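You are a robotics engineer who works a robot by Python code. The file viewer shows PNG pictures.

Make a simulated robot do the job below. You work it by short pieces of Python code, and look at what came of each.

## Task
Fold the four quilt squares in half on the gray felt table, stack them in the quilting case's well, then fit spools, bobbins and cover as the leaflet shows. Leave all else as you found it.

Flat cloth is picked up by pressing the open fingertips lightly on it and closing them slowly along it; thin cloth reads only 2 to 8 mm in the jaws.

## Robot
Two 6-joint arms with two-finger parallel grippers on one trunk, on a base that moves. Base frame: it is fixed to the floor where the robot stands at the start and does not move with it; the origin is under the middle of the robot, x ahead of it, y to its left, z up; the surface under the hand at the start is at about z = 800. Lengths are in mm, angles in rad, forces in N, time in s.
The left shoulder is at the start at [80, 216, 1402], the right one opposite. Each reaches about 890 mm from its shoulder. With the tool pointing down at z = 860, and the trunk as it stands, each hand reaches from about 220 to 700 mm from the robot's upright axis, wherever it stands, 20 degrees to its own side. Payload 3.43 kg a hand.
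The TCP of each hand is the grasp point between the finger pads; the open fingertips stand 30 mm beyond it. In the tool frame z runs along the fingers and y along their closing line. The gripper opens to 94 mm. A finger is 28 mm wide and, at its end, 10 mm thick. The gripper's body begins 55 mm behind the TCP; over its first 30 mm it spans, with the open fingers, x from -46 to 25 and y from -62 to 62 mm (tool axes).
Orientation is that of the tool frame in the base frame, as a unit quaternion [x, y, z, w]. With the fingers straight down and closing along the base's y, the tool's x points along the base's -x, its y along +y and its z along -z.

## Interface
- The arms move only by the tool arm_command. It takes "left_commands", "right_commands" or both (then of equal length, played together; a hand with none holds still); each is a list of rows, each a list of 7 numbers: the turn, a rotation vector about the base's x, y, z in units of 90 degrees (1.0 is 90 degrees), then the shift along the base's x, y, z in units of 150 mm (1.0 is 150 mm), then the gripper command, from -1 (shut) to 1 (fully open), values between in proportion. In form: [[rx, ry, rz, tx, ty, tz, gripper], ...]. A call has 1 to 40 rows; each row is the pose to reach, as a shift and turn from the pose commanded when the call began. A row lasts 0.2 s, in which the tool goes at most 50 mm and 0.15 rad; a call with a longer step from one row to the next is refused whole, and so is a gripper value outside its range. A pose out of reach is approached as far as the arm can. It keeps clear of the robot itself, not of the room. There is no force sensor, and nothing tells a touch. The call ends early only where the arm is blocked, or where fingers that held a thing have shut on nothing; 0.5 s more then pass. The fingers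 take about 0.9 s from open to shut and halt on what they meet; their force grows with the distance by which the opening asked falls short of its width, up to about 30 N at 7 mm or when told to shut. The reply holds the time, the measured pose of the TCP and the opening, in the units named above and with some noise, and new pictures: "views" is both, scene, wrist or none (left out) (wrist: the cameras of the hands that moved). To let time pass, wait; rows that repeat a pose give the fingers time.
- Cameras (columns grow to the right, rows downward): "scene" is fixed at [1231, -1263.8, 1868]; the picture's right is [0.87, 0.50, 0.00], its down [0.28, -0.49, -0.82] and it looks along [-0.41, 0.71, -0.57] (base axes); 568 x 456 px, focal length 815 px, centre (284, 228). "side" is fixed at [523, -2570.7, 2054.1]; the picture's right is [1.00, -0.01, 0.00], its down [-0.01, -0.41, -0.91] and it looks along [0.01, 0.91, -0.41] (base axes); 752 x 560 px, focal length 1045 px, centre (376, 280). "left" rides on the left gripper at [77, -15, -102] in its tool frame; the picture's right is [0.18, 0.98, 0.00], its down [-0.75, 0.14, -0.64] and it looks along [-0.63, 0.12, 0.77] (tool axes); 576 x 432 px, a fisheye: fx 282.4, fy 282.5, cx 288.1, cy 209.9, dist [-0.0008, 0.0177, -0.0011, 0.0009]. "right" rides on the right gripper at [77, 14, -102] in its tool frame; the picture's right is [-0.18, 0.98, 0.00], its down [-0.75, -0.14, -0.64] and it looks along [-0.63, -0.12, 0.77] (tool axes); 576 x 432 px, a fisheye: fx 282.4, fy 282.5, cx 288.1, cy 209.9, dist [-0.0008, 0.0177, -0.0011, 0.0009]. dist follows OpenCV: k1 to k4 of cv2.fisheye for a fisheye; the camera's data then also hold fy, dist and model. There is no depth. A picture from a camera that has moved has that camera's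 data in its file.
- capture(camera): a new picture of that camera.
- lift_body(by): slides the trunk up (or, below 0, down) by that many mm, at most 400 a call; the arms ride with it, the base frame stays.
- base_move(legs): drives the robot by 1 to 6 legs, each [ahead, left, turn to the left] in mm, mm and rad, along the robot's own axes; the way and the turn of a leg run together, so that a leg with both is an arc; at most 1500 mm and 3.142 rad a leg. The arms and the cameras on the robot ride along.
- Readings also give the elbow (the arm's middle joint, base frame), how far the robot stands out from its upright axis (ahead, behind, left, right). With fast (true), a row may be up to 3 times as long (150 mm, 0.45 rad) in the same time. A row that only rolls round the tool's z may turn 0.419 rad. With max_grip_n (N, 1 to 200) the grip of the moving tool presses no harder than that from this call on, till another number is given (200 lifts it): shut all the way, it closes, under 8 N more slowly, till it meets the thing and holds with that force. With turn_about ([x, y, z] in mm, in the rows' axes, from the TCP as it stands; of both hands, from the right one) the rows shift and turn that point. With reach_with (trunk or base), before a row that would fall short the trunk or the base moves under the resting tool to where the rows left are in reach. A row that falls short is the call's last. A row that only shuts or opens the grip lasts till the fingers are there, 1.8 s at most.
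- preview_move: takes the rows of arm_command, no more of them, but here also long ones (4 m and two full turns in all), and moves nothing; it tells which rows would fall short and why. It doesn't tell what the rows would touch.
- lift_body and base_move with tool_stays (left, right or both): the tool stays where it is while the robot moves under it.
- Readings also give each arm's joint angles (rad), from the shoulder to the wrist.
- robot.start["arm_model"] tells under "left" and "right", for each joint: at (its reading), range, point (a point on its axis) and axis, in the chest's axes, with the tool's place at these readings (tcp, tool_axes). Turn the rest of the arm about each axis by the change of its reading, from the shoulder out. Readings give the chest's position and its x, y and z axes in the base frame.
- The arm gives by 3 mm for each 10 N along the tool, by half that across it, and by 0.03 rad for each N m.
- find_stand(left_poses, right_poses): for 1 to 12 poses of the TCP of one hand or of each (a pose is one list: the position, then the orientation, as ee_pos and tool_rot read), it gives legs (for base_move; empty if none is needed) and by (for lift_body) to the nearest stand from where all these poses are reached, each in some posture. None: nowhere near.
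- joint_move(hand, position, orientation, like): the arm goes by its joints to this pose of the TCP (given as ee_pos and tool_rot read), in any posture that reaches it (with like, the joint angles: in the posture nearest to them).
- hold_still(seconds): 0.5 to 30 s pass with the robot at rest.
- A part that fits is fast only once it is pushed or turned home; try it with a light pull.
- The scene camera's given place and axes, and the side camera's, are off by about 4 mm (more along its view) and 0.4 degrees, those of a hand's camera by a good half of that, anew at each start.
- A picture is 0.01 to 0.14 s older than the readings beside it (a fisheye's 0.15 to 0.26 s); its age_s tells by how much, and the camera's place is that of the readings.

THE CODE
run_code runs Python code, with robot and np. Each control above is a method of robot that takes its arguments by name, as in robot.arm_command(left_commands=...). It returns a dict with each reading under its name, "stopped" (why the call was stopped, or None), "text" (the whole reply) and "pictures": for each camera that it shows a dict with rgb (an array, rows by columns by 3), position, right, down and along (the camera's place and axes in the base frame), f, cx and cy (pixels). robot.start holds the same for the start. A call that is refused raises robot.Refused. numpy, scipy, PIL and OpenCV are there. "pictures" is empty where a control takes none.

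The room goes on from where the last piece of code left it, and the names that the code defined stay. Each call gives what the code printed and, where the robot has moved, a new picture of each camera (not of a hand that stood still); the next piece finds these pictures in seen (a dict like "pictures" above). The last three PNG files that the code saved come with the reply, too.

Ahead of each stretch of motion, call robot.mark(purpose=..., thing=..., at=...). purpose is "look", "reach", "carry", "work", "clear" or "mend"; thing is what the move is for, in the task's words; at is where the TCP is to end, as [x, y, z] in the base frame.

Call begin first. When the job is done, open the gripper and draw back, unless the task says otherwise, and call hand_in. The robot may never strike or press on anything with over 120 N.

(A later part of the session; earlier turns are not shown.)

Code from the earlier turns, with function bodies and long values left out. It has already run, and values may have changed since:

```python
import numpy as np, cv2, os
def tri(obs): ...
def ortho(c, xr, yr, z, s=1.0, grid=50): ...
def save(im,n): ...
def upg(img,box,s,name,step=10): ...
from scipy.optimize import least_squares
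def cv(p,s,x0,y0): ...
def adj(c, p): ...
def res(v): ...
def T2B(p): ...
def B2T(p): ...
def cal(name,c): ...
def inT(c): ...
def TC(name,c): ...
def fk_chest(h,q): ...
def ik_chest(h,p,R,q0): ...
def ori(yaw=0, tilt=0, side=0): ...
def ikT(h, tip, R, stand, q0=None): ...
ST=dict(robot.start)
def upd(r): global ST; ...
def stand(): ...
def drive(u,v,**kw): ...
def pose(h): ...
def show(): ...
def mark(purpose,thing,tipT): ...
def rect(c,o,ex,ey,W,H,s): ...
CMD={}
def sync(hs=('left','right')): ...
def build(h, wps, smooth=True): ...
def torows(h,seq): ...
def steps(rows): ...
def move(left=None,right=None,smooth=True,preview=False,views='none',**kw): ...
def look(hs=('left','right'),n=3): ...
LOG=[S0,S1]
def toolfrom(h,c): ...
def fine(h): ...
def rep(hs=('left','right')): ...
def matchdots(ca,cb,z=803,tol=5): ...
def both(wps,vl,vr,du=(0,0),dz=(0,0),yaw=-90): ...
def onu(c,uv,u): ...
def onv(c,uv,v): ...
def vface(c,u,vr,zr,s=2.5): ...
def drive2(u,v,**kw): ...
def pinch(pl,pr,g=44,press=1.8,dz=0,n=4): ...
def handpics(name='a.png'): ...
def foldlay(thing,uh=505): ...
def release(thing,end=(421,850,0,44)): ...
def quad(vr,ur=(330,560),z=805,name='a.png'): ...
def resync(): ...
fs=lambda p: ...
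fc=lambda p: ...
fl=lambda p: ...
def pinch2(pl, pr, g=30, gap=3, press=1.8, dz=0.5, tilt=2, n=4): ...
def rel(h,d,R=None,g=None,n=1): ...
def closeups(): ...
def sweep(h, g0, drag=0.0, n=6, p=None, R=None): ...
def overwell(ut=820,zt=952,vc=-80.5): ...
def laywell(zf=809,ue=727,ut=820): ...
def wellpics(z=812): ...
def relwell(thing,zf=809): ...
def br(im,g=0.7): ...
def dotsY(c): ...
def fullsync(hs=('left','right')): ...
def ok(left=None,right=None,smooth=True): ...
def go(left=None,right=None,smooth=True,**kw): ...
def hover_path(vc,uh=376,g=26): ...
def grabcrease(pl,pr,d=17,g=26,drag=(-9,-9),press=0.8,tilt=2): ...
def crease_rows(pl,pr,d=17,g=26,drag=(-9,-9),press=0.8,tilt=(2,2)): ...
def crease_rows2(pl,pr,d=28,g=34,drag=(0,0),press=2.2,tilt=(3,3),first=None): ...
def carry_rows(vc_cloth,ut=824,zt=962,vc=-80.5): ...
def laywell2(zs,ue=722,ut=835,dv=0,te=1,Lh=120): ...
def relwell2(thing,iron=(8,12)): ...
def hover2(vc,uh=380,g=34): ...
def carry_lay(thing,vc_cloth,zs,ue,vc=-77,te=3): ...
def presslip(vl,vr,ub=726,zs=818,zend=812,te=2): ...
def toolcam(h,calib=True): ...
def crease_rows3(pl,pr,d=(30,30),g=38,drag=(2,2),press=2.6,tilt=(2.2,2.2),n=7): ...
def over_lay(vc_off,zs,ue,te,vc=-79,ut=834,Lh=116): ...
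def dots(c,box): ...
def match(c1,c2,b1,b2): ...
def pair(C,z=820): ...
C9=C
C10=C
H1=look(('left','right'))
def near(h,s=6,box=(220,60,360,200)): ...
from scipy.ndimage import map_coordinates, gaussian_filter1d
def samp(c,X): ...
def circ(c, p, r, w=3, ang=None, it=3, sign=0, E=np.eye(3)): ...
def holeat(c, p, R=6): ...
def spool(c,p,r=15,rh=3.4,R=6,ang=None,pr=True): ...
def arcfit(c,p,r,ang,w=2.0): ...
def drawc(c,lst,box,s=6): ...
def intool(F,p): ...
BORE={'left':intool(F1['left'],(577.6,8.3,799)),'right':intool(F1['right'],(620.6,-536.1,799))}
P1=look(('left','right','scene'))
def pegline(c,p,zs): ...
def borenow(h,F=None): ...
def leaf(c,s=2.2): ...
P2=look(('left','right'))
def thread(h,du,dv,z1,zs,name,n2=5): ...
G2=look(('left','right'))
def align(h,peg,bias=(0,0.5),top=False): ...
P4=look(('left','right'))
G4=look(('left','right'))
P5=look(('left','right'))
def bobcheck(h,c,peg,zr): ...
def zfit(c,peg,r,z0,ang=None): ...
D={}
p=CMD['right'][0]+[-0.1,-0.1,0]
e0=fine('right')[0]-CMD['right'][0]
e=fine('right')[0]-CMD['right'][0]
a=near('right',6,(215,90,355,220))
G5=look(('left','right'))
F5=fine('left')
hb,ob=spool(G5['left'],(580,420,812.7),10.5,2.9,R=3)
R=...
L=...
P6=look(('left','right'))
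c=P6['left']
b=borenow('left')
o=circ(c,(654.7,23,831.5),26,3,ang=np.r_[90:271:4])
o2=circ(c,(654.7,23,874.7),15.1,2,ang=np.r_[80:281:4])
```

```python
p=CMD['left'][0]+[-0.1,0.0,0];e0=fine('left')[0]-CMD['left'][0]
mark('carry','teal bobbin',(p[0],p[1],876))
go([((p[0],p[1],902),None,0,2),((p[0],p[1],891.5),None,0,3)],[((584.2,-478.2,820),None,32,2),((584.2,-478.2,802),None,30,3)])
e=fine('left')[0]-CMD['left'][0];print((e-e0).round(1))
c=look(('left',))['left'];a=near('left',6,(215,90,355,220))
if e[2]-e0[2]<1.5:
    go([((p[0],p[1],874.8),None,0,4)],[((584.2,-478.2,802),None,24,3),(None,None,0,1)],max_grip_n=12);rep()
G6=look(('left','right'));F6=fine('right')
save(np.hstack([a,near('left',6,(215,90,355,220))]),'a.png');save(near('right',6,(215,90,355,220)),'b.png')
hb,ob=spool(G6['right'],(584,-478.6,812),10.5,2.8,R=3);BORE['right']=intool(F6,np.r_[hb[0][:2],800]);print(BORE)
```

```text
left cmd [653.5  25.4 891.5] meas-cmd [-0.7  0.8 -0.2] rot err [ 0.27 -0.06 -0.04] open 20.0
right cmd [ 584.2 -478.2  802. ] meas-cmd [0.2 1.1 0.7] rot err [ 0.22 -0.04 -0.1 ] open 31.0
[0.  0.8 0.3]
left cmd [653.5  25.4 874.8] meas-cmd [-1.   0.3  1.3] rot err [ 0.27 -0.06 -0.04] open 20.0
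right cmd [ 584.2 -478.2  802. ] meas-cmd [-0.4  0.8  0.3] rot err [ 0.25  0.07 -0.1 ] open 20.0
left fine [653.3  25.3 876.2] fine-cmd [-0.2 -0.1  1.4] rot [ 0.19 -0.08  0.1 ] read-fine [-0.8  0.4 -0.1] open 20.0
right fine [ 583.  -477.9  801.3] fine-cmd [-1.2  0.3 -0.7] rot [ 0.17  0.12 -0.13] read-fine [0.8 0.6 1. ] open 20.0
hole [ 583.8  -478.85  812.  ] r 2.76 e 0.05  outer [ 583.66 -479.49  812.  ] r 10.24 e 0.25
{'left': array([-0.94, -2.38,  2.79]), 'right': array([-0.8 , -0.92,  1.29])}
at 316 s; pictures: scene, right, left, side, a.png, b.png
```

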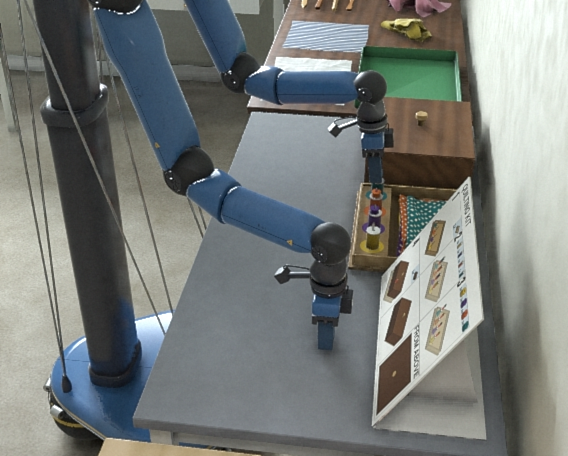

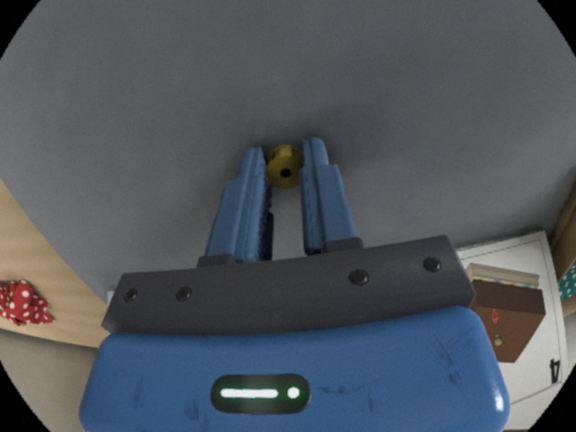

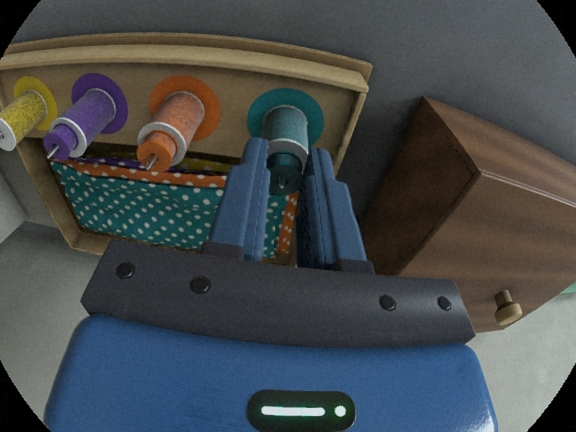

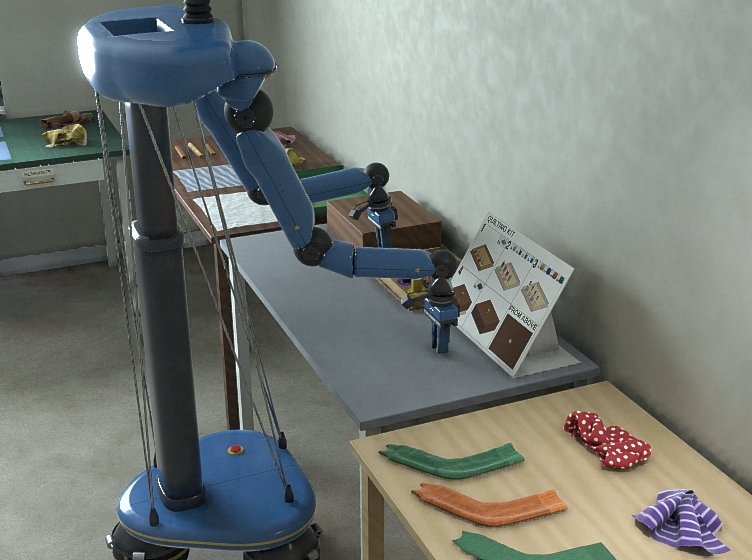

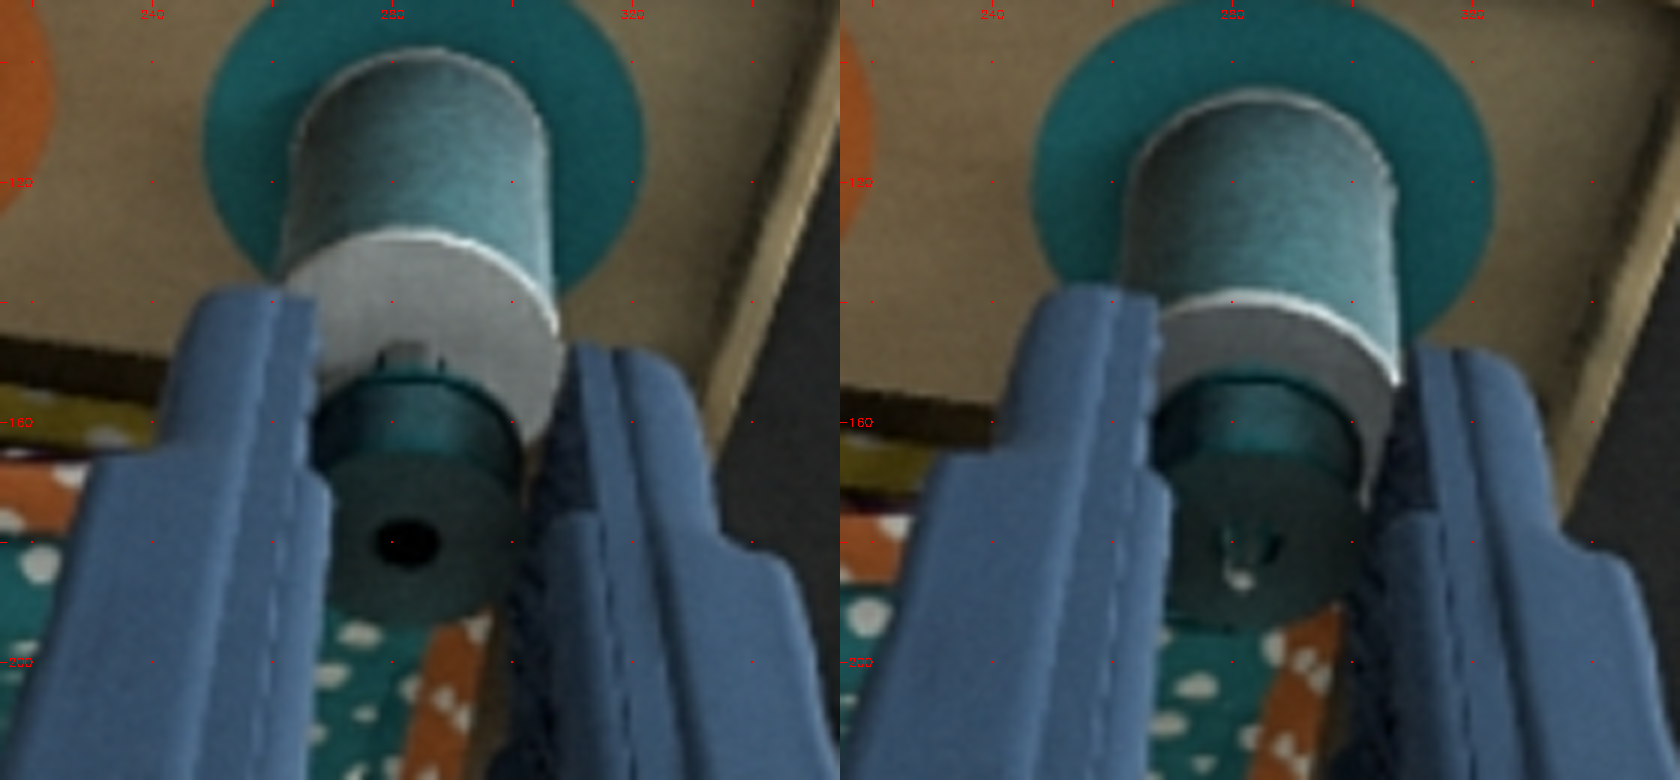

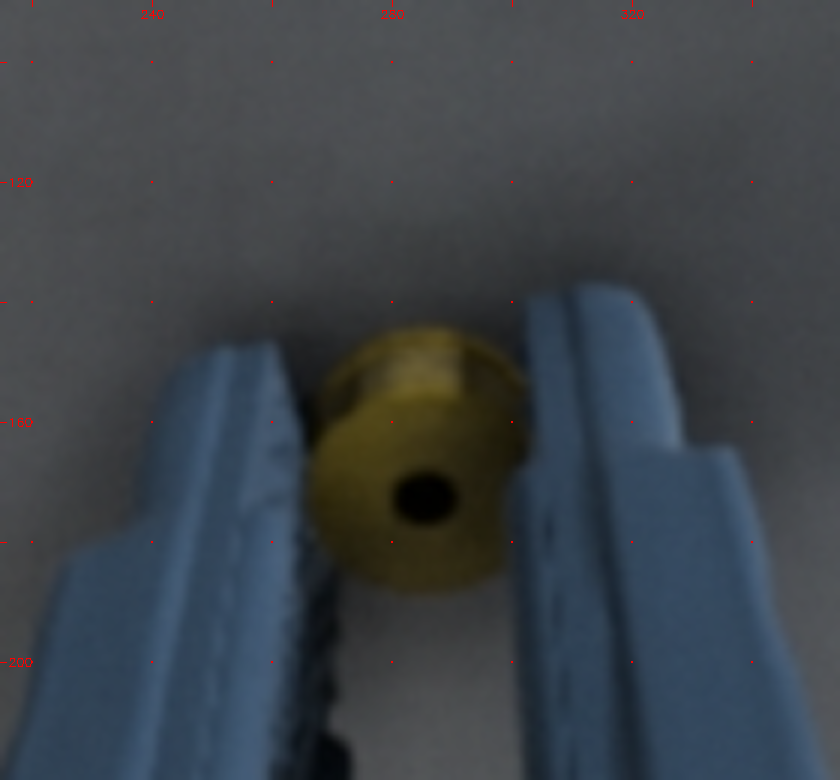

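```python
s0,h0=stand();print(s0)
for tl in(0,5,10):
    out=[]
    for p in((751,278,965),(751,278,900),(751,278,1015),(745,100,1015),(741,-81,1015),(741,-81,905),(741,-81,895)):
        q,e,_=ikT('left',p,ori(0,tl),s0,ST['left_joint angles']);out.append('%.0f el%.2f w%.2f'%(e,q[3],q[5]))
    print(tl,out)
a=upg(P6['left']['rgb'],(470,255,530,315),12,None,step=10);b=upg(G6['left']['rgb'],(478,278,538,338),12,None,step=10)
save(np.hstack([a,b]),'a.png')
a=upg(P2['right']['rgb'],(526,190,576,250),12,None,step=10);b=upg(C10['left']['rgb'],(520,190,576,250),12,None,step=10)
save(np.hstack([a,b]),'b.png')
```

```text
[  93.57  -69.51 1419.5 ]
0 ['0 el1.00 w-1.75', '0 el0.78 w-1.54', '0 el1.12 w-1.89', '0 el1.23 w-1.94', '0 el0.98 w-1.83', '0 el0.59 w-1.45', '0 el0.51 w-1.40']
5 ['0 el1.13 w-1.72', '0 el0.94 w-1.53', '0 el1.24 w-1.86', '0 el1.34 w-1.90', '0 el1.11 w-1.81', '0 el0.80 w-1.47', '0 el0.75 w-1.43']
10 ['0 el1.24 w-1.68', '0 el1.07 w-1.49', '0 el1.34 w-1.82', '0 el1.44 w-1.86', '0 el1.22 w-1.77', '0 el0.94 w-1.45', '0 el0.90 w-1.42']
at 316 s; pictures: a.png, b.png
```

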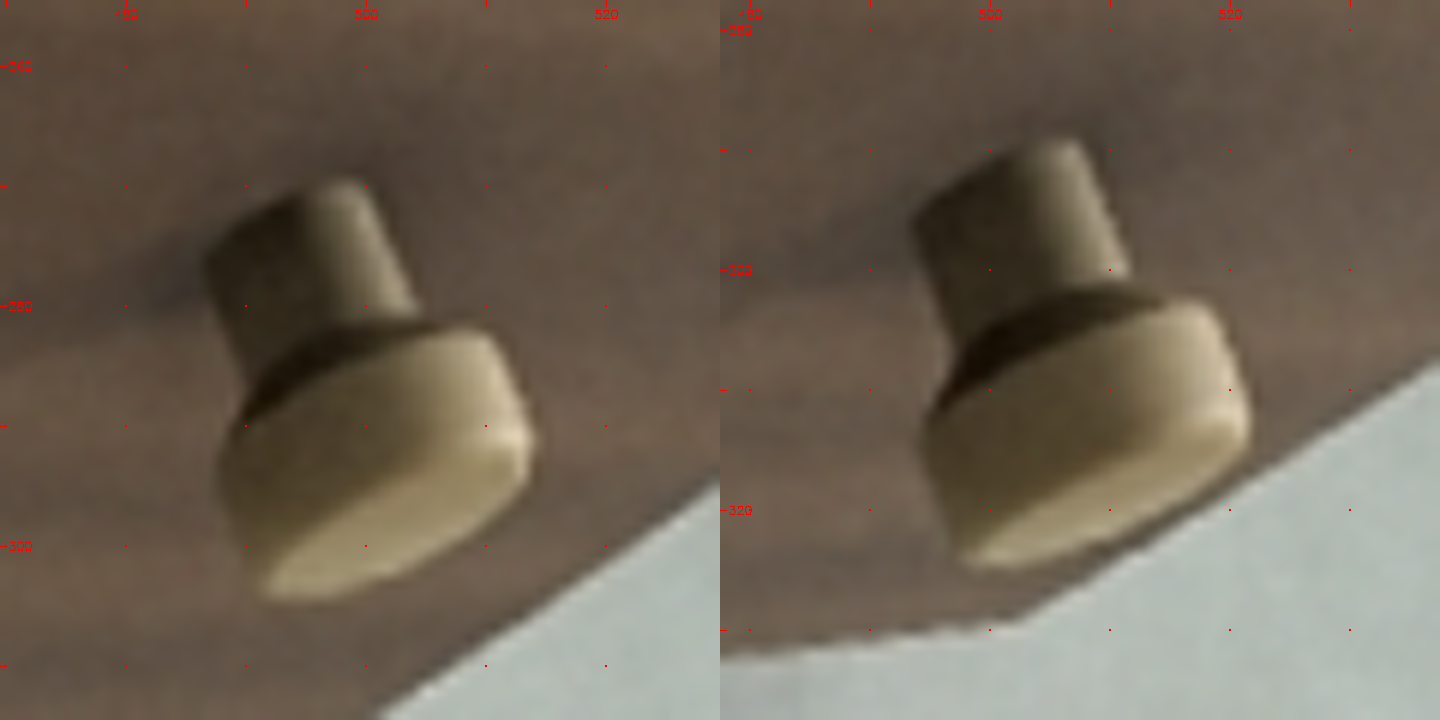

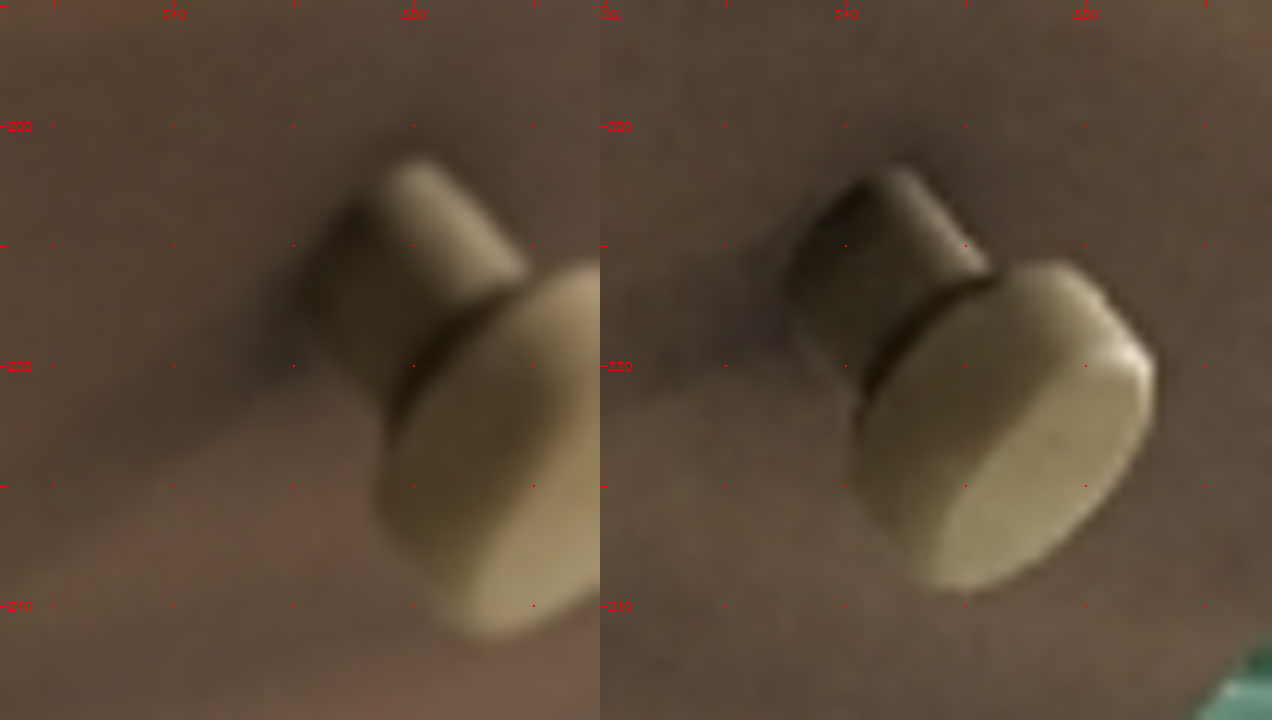

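```python
mark('clear','teal bobbin',(653,25,905))
go([(None,None,34,1)])
mark('carry','yellow bobbin',(655.5,-185.6,905))
L=[((653,26,905),None,34,2),((672,75,945),ori(0,6),40,3),((725,210,965),ori(0,4),46,4),((750,278,958),ori(0,3),46,4),(None,None,46,5)]
R=[((584.2,-476,835),None,0,2),((596,-420,890),None,0,3),((630,-290,915),None,0,4),((652,-203,912),None,0,4),((655.5,-185.6,905),None,0,3),(None,None,0,2)]
go(L,R);rep()
P7=look(('left','right'))
save(np.hstack([near('left',6,(215,70,355,220)),near('right',6,(215,70,355,220))]),'a.png')
d=bobcheck('right',P7['right'],(655.5,-186.3),830);print(d)
o=circ(P7['left'],(751,278,931),13,4);print(o[0].round(2),o[1:3])
```

```text
left cmd [653.5  25.4 874.8] meas-cmd [-0.9  0.2 -0.8] rot err [ 0.24 -0.17 -0.04] open 34.0
left cmd [750. 278. 958.] meas-cmd [-1.2 -0.  -0.6] rot err [ 0.2  -0.19 -0.21] open 46.0
right cmd [ 655.5 -185.6  905. ] meas-cmd [-0.1  1.4  0.3] rot err [ 0.25  0.07 -0.1 ] open 19.8
left fine [749.5 277.4 957.5] fine-cmd [-0.5 -0.6 -0.5] rot [ 0.1  -0.11 -0.06] read-fine [-0.8  0.6 -0.1] open 46.0
right fine [ 654.8 -184.7  904.3] fine-cmd [-0.7  0.9 -0.7] rot [ 0.16  0.16 -0.13] read-fine [0.6 0.5 1. ] open 19.8
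bore [ 655.57 -185.63  903.04]
hole [ 655.59 -185.6   915.04] r 2.73 e 0.05  outer [ 655.51 -185.73  915.04] r 10.26 e 0.29
disc [ 655.64 -185.14  830.  ] (np.float64(26.135709530093106), np.float64(0.04341520080009609))
spool [ 655.41 -185.66  875.  ] (np.float64(14.641411066286249), np.float64(0.15512075911652623))
[  0.05   0.46 -85.04]
[750.82 278.83 931.  ] (np.float64(14.491727751721779), np.float64(0.11958774744341838))
at 321 s; pictures: scene, right, left, side, a.png
```

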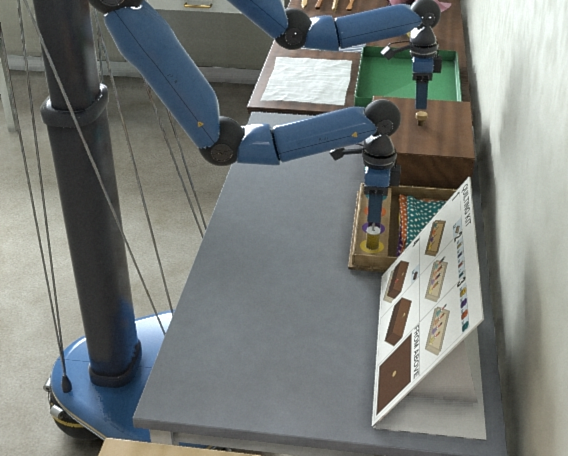

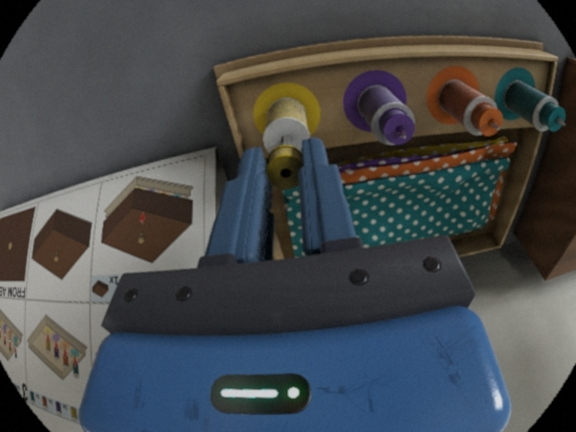

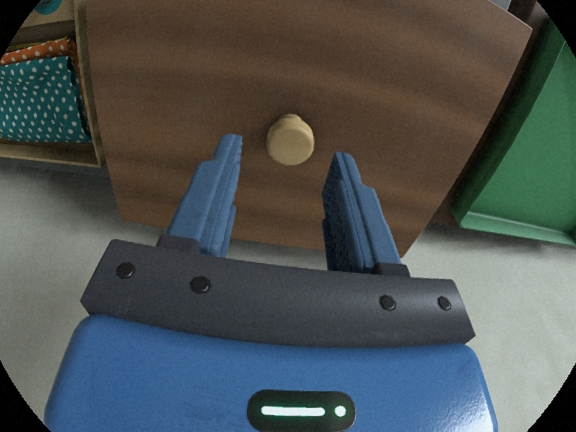

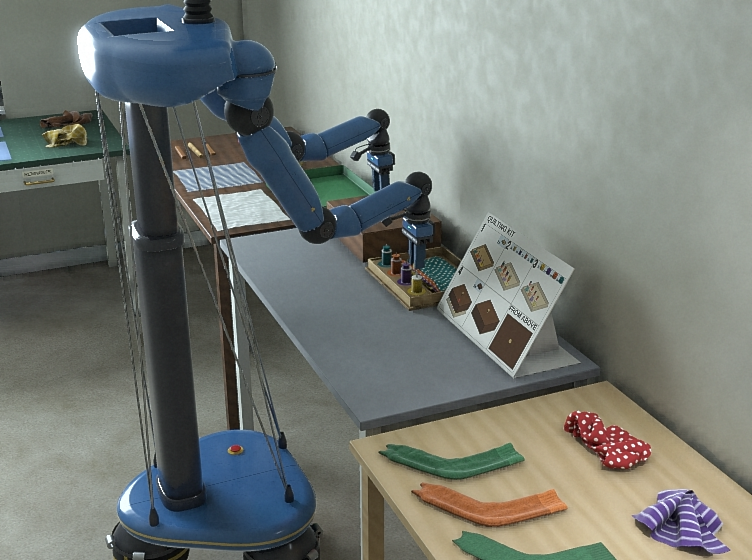

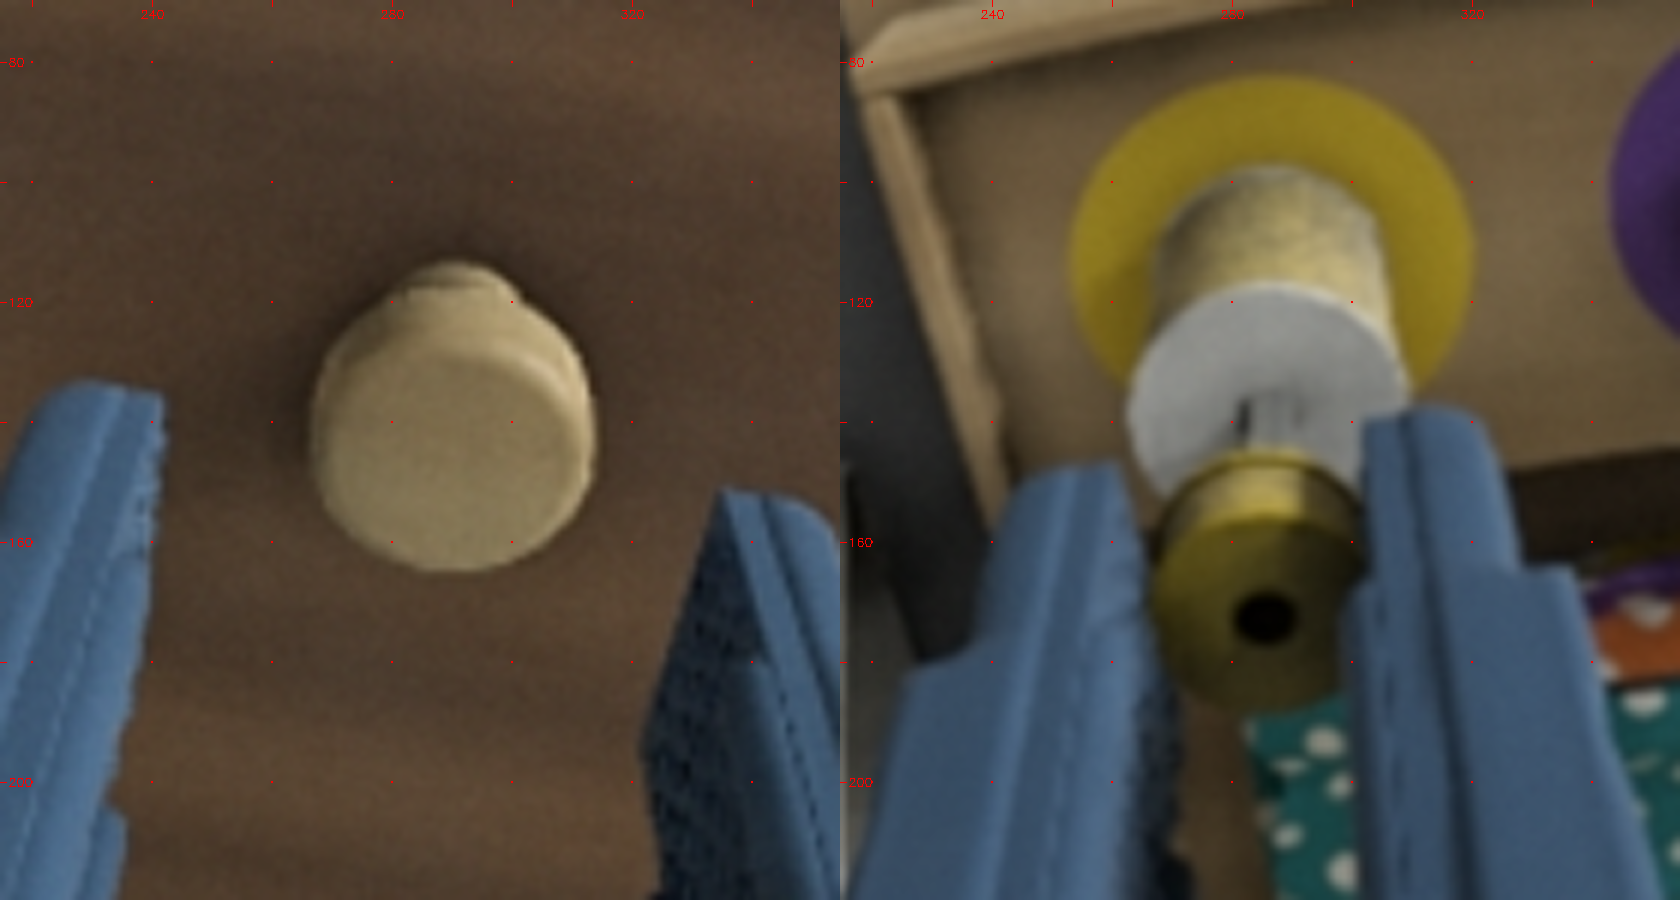

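```python
p=CMD['right'][0]+[0,0.1,0];e0=fine('right')[0]-CMD['right'][0]
mark('carry','yellow bobbin',(p[0],p[1],874))
go(right=[((p[0],p[1],900),None,0,2),((p[0],p[1],889.5),None,0,3)])
e=fine('right')[0]-CMD['right'][0];print((e-e0).round(1))
if e[2]-e0[2]<1.5:
    go(right=[((p[0],p[1],872.8),None,0,4)]);rep(('right',))
G7=look(('left','right','scene','side'),n=4)
save(near('right',6,(215,90,355,220)),'a.png')
save(np.hstack([ortho(G7['left'],(600,900),(100,460),896,2.5),ortho(P6['left'],(600,900),(100,460),896,2.5)]),'b.png')
```

```text
right cmd [ 655.5 -185.5  889.5] meas-cmd [-0.   1.4  0. ] rot err [ 0.25  0.07 -0.1 ] open 19.8
[-0.1 -0.  -0.2]
right cmd [ 655.5 -185.5  872.8] meas-cmd [0.1 1.4 2.3] rot err [ 0.25  0.07 -0.1 ] open 20.0
right fine [ 654.8 -184.7  874.2] fine-cmd [-0.7  0.8  1.4] rot [ 0.14  0.16 -0.14] read-fine [0.8 0.6 0.9] open 20.0
at 323 s; pictures: scene, right, side, a.png, b.png
```

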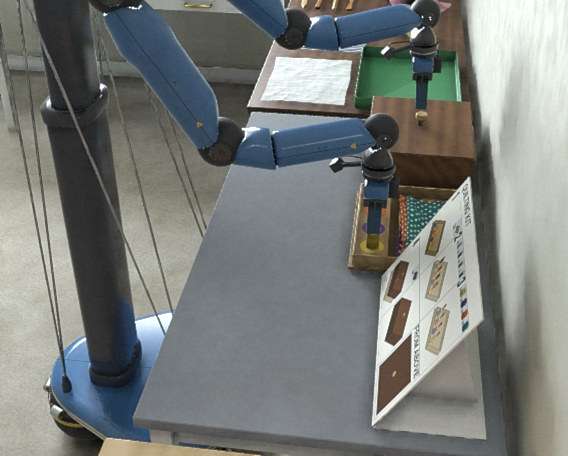

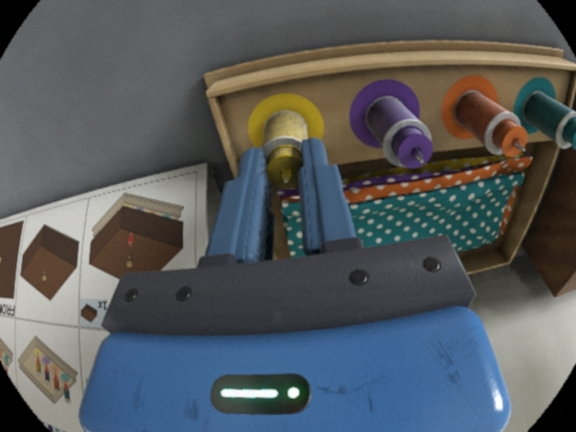

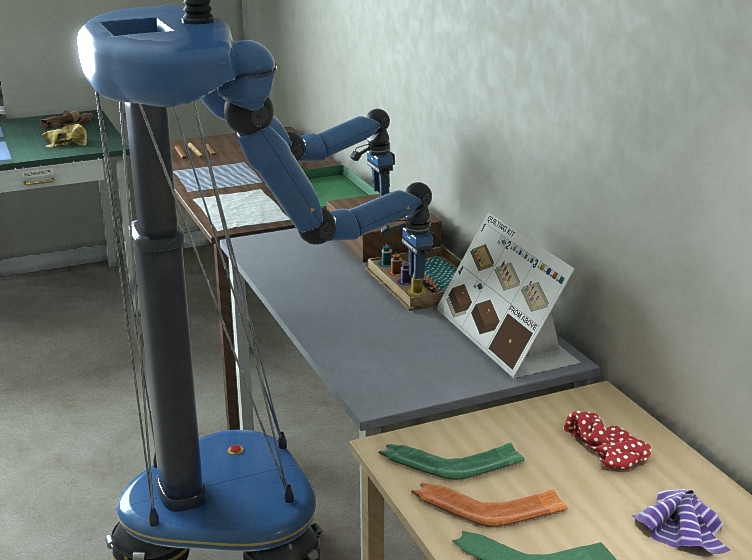

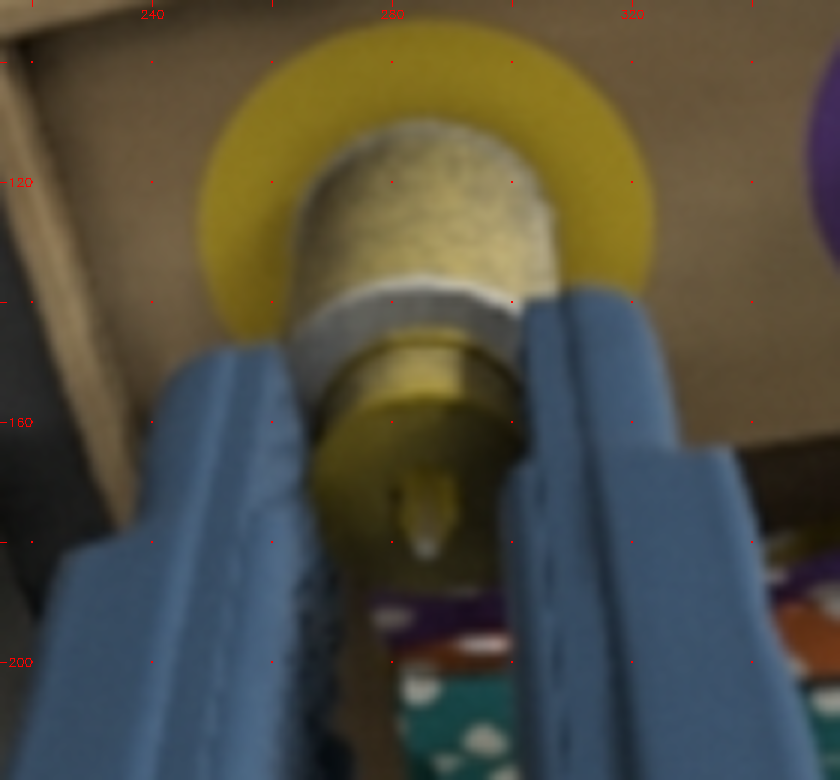

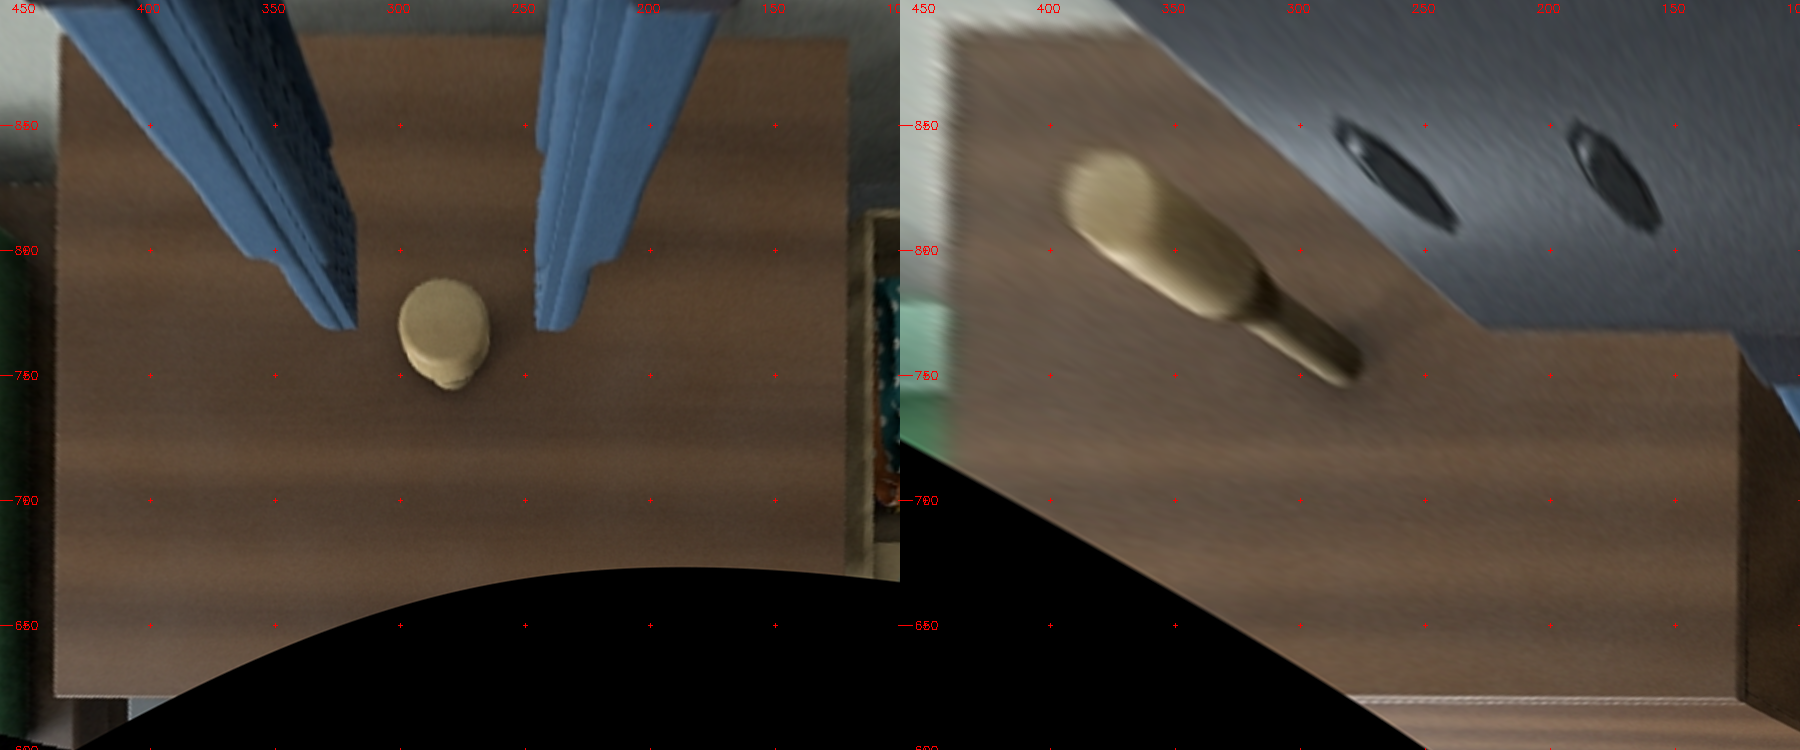

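```python
def edge(c,axis,x0,rng,z,w=4,sign=0,step=3,sm=5):
    # axis 0: line u=x0 running along v over rng ; axis 1: line v=x0 running along u
    ss=np.concatenate([np.arange(a,b,step) for a,b in rng]).astype(float);t=np.arange(-w,w,0.1)
    X=np.zeros((len(ss),len(t),3));X[...,2]=z;X[...,axis]=x0+t[None];X[...,1-axis]=ss[:,None]
    d=np.zeros(3);d[1-axis]=1
    I=np.mean([samp(c,X+k*d) for k in(-1,0,1)],0);I=gaussian_filter1d(I,sm,axis=1,order=1,mode='nearest')
    G=np.linalg.norm(I,axis=2) if sign==0 else sign*I.sum(2);G[:,:3]=0;G[:,-3:]=0
    x=x0+t[G.argmax(1)];m=ss.mean()
    s=least_squares(lambda p:x-p[0]-p[1]*(ss-m),[np.median(x),0],loss='cauchy',f_scale=0.4)
    yaw=np.degrees(-s.x[1] if axis==0 else s.x[1])
    return 'at %.1f: %.2f yaw %.2f err %.2f'%(m,s.x[0],yaw,np.median(np.abs(s.fun)))
c=G7['left']
for z in(894,896,898):
    print(z,'| back',edge(c,0,885,[(128,168),(245,325),(415,432)],z),'| right',edge(c,1,121.5,[(690,880)],z),'| left',edge(c,1,437,[(630,880)],z),'| front',edge(c,0,621.5,[(395,432)],z))
print('front from bobbin views')
for nm,CC in(('P2',P2),('G2',G2),('P5',P5),('G5',G5)):
    c=CC['left'];print(nm,CC['left']['position'].round(0),'bottom front',edge(c,0,621.5,[(135,235),(290,325),(385,430)] if nm in('P2','G2') else [(250,350),(405,430)],800.7,w=5))
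save(np.vstack([np.hstack([ortho(P4['left'],(590,890),(-260,100),838.5,2.5),ortho(C10['left'],(590,890),(-260,100),838.5,2.5)]),np.hstack([ortho(P1['left'],(590,890),(-260,100),838.5,2.5),ortho(P7['right'],(590,890),(-260,100),837.5,2.5)])]),'a.png')
```

```text
894 | back at 261.0: 887.87 yaw -0.17 err 0.18 | right at 784.5: 119.94 yaw -0.44 err 0.16 | left at 754.5: 439.69 yaw -0.36 err 0.09 | front at 413.0: 620.97 yaw 2.54 err 0.31
896 | back at 261.0: 885.79 yaw -0.27 err 0.30 | right at 784.5: 121.46 yaw -0.43 err 0.17 | left at 754.5: 437.84 yaw -0.42 err 0.09 | front at 413.0: 621.42 yaw 2.45 err 0.26
898 | back at 261.0: 883.41 yaw -0.21 err 0.28 | right at 784.5: 122.97 yaw -0.39 err 0.14 | left at 754.5: 435.95 yaw -0.45 err 0.12 | front at 413.0: 621.83 yaw 2.39 err 0.27
front from bobbin views
P2 [480. 295. 968.] bottom front at 263.0: 622.05 yaw -0.45 err 0.23
G2 [484. 294. 926.] bottom front at 263.0: 622.18 yaw -0.40 err 0.22
P5 [489. 408. 965.] bottom front at 324.1: 622.30 yaw -0.42 err 0.14
G5 [486. 408. 923.] bottom front at 324.1: 622.67 yaw -0.39 err 0.19
at 323 s; pictures: a.png
```

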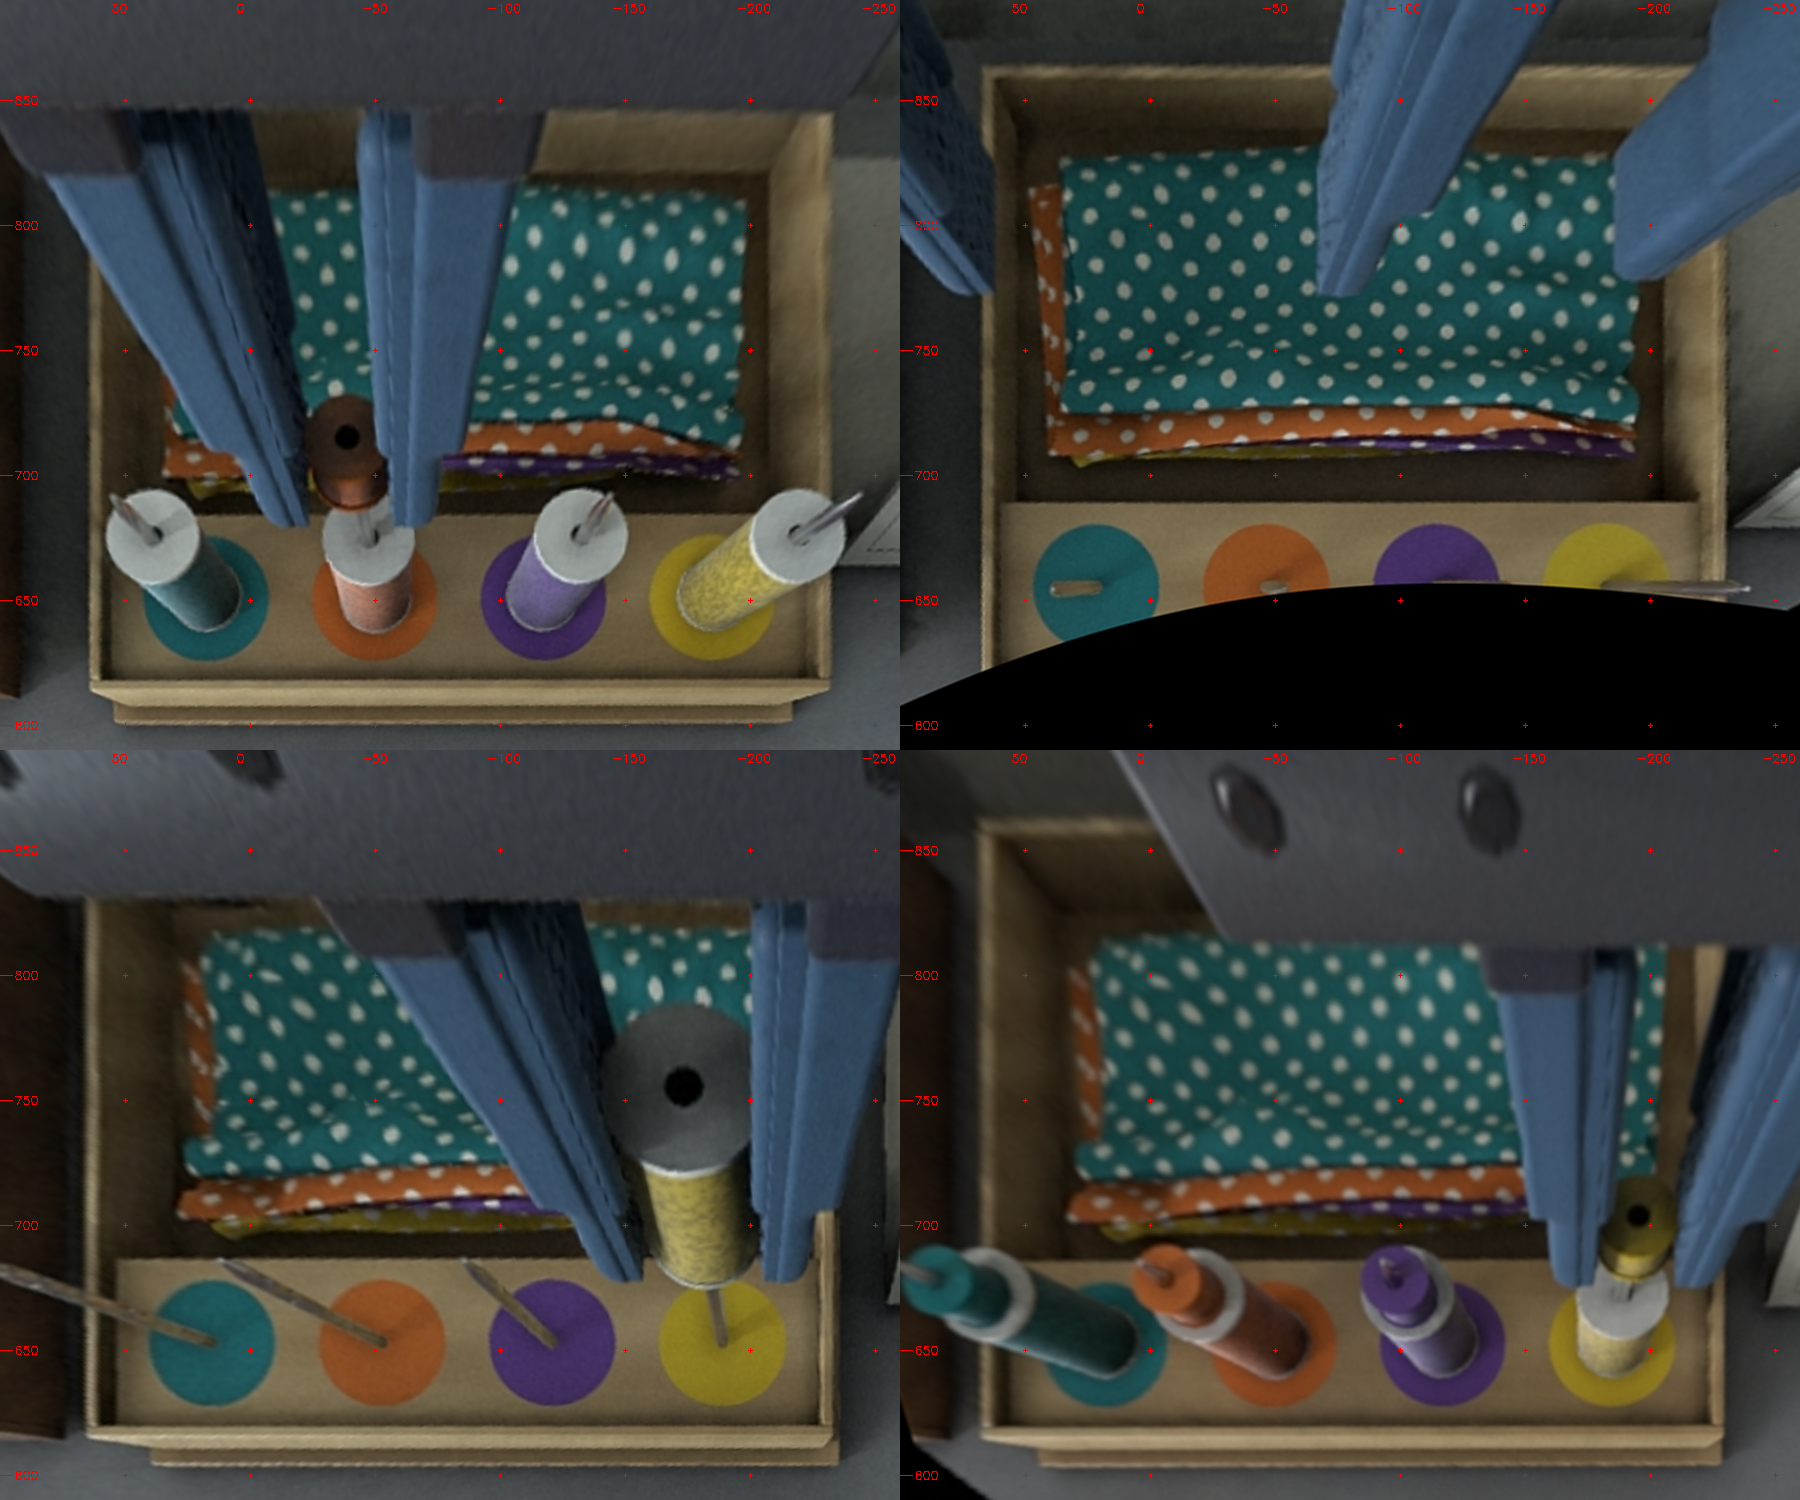

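```python
for nm,CC in(('P1',P1),('P6',P6),('G6',G6),('H1',H1),('G4',G4)):
    c=CC['left'];rng=[(-225,65)] if nm!='H1' else [(-225,-50)]
    print(nm,c['position'].round(0),'| ledge bottom',edge(c,0,609.5,rng,800.7,w=3,sign=1),'| rim inner top',edge(c,0,619,rng,838.7,w=2,sign=-1))
for nm,CC in(('C10',C10),('C9',C9)):
    c=CC['left']
    for z in(837,839):
        print(nm,z,c['position'].round(0),'| back outer',edge(c,0,865,[(-90,55)],z,w=3,sign=-1),'| left outer',edge(c,1,67,[(640,760)],z,w=3,sign=-1),'| right outer',edge(c,1,-231,[(695,760)],z,w=3))
c=P1['left']
t=np.arange(595,630,0.25);X=np.stack([t,np.full_like(t,-150),np.full_like(t,838.7)],-1)
save(np.hstack([ortho(G4['left'],(590,640),(-120,-40),838.7,10),ortho(C10['left'],(835,885),(-60,20),838.7,10)]),'a.png')
save(np.hstack([ortho(G6['left'],(590,660),(20,100),838.7,10),ortho(P1['left'],(590,660),(-260,-180),838.7,10)]),'b.png')
```

```text
P1 [ 577. -201. 1043.] | ledge bottom at -81.0: 608.56 yaw 0.06 err 0.05 | rim inner top at -81.0: 619.53 yaw 0.06 err 0.06
P6 [ 561.   10. 1025.] | ledge bottom at -81.0: 607.96 yaw 0.16 err 0.08 | rim inner top at -81.0: 618.49 yaw 0.09 err 0.05
G6 [560.  10. 995.] | ledge bottom at -81.0: 606.83 yaw 0.03 err 0.04 | rim inner top at -81.0: 617.13 yaw 0.07 err 0.07
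H1 [ 498.   -4. 1007.] | ledge bottom at -138.0: 608.40 yaw 0.05 err 0.09 | rim inner top at -138.0: 617.91 yaw -0.02 err 0.08
G4 [ 565.  -60. 1001.] | ledge bottom at -81.0: 607.52 yaw 0.16 err 0.04 | rim inner top at -81.0: 618.08 yaw 0.15 err 0.04
C10 837 [ 658.  -26. 1072.] | back outer at -18.0: 865.01 yaw 0.11 err 0.31 | left outer at 698.5: 67.98 yaw -0.13 err 0.04 | right outer at 726.5: -231.33 yaw 0.35 err 0.20
C10 839 [ 658.  -26. 1072.] | back outer at -18.0: 863.27 yaw 0.04 err 0.22 | left outer at 698.5: 67.18 yaw -0.13 err 0.05 | right outer at 726.5: -229.63 yaw 0.30 err 0.18
C9 837 [658. -27. 980.] | back outer at -18.0: 866.68 yaw 0.28 err 0.98 | left outer at 698.5: 68.60 yaw -0.09 err 0.05 | right outer at 726.5: -230.74 yaw -2.65 err 1.02
C9 839 [658. -27. 980.] | back outer at -18.0: 864.80 yaw 0.27 err 1.72 | left outer at 698.5: 67.27 yaw -0.09 err 0.05 | right outer at 726.5: -231.06 yaw 3.63 err 1.21
at 323 s; pictures: a.png, b.png
```

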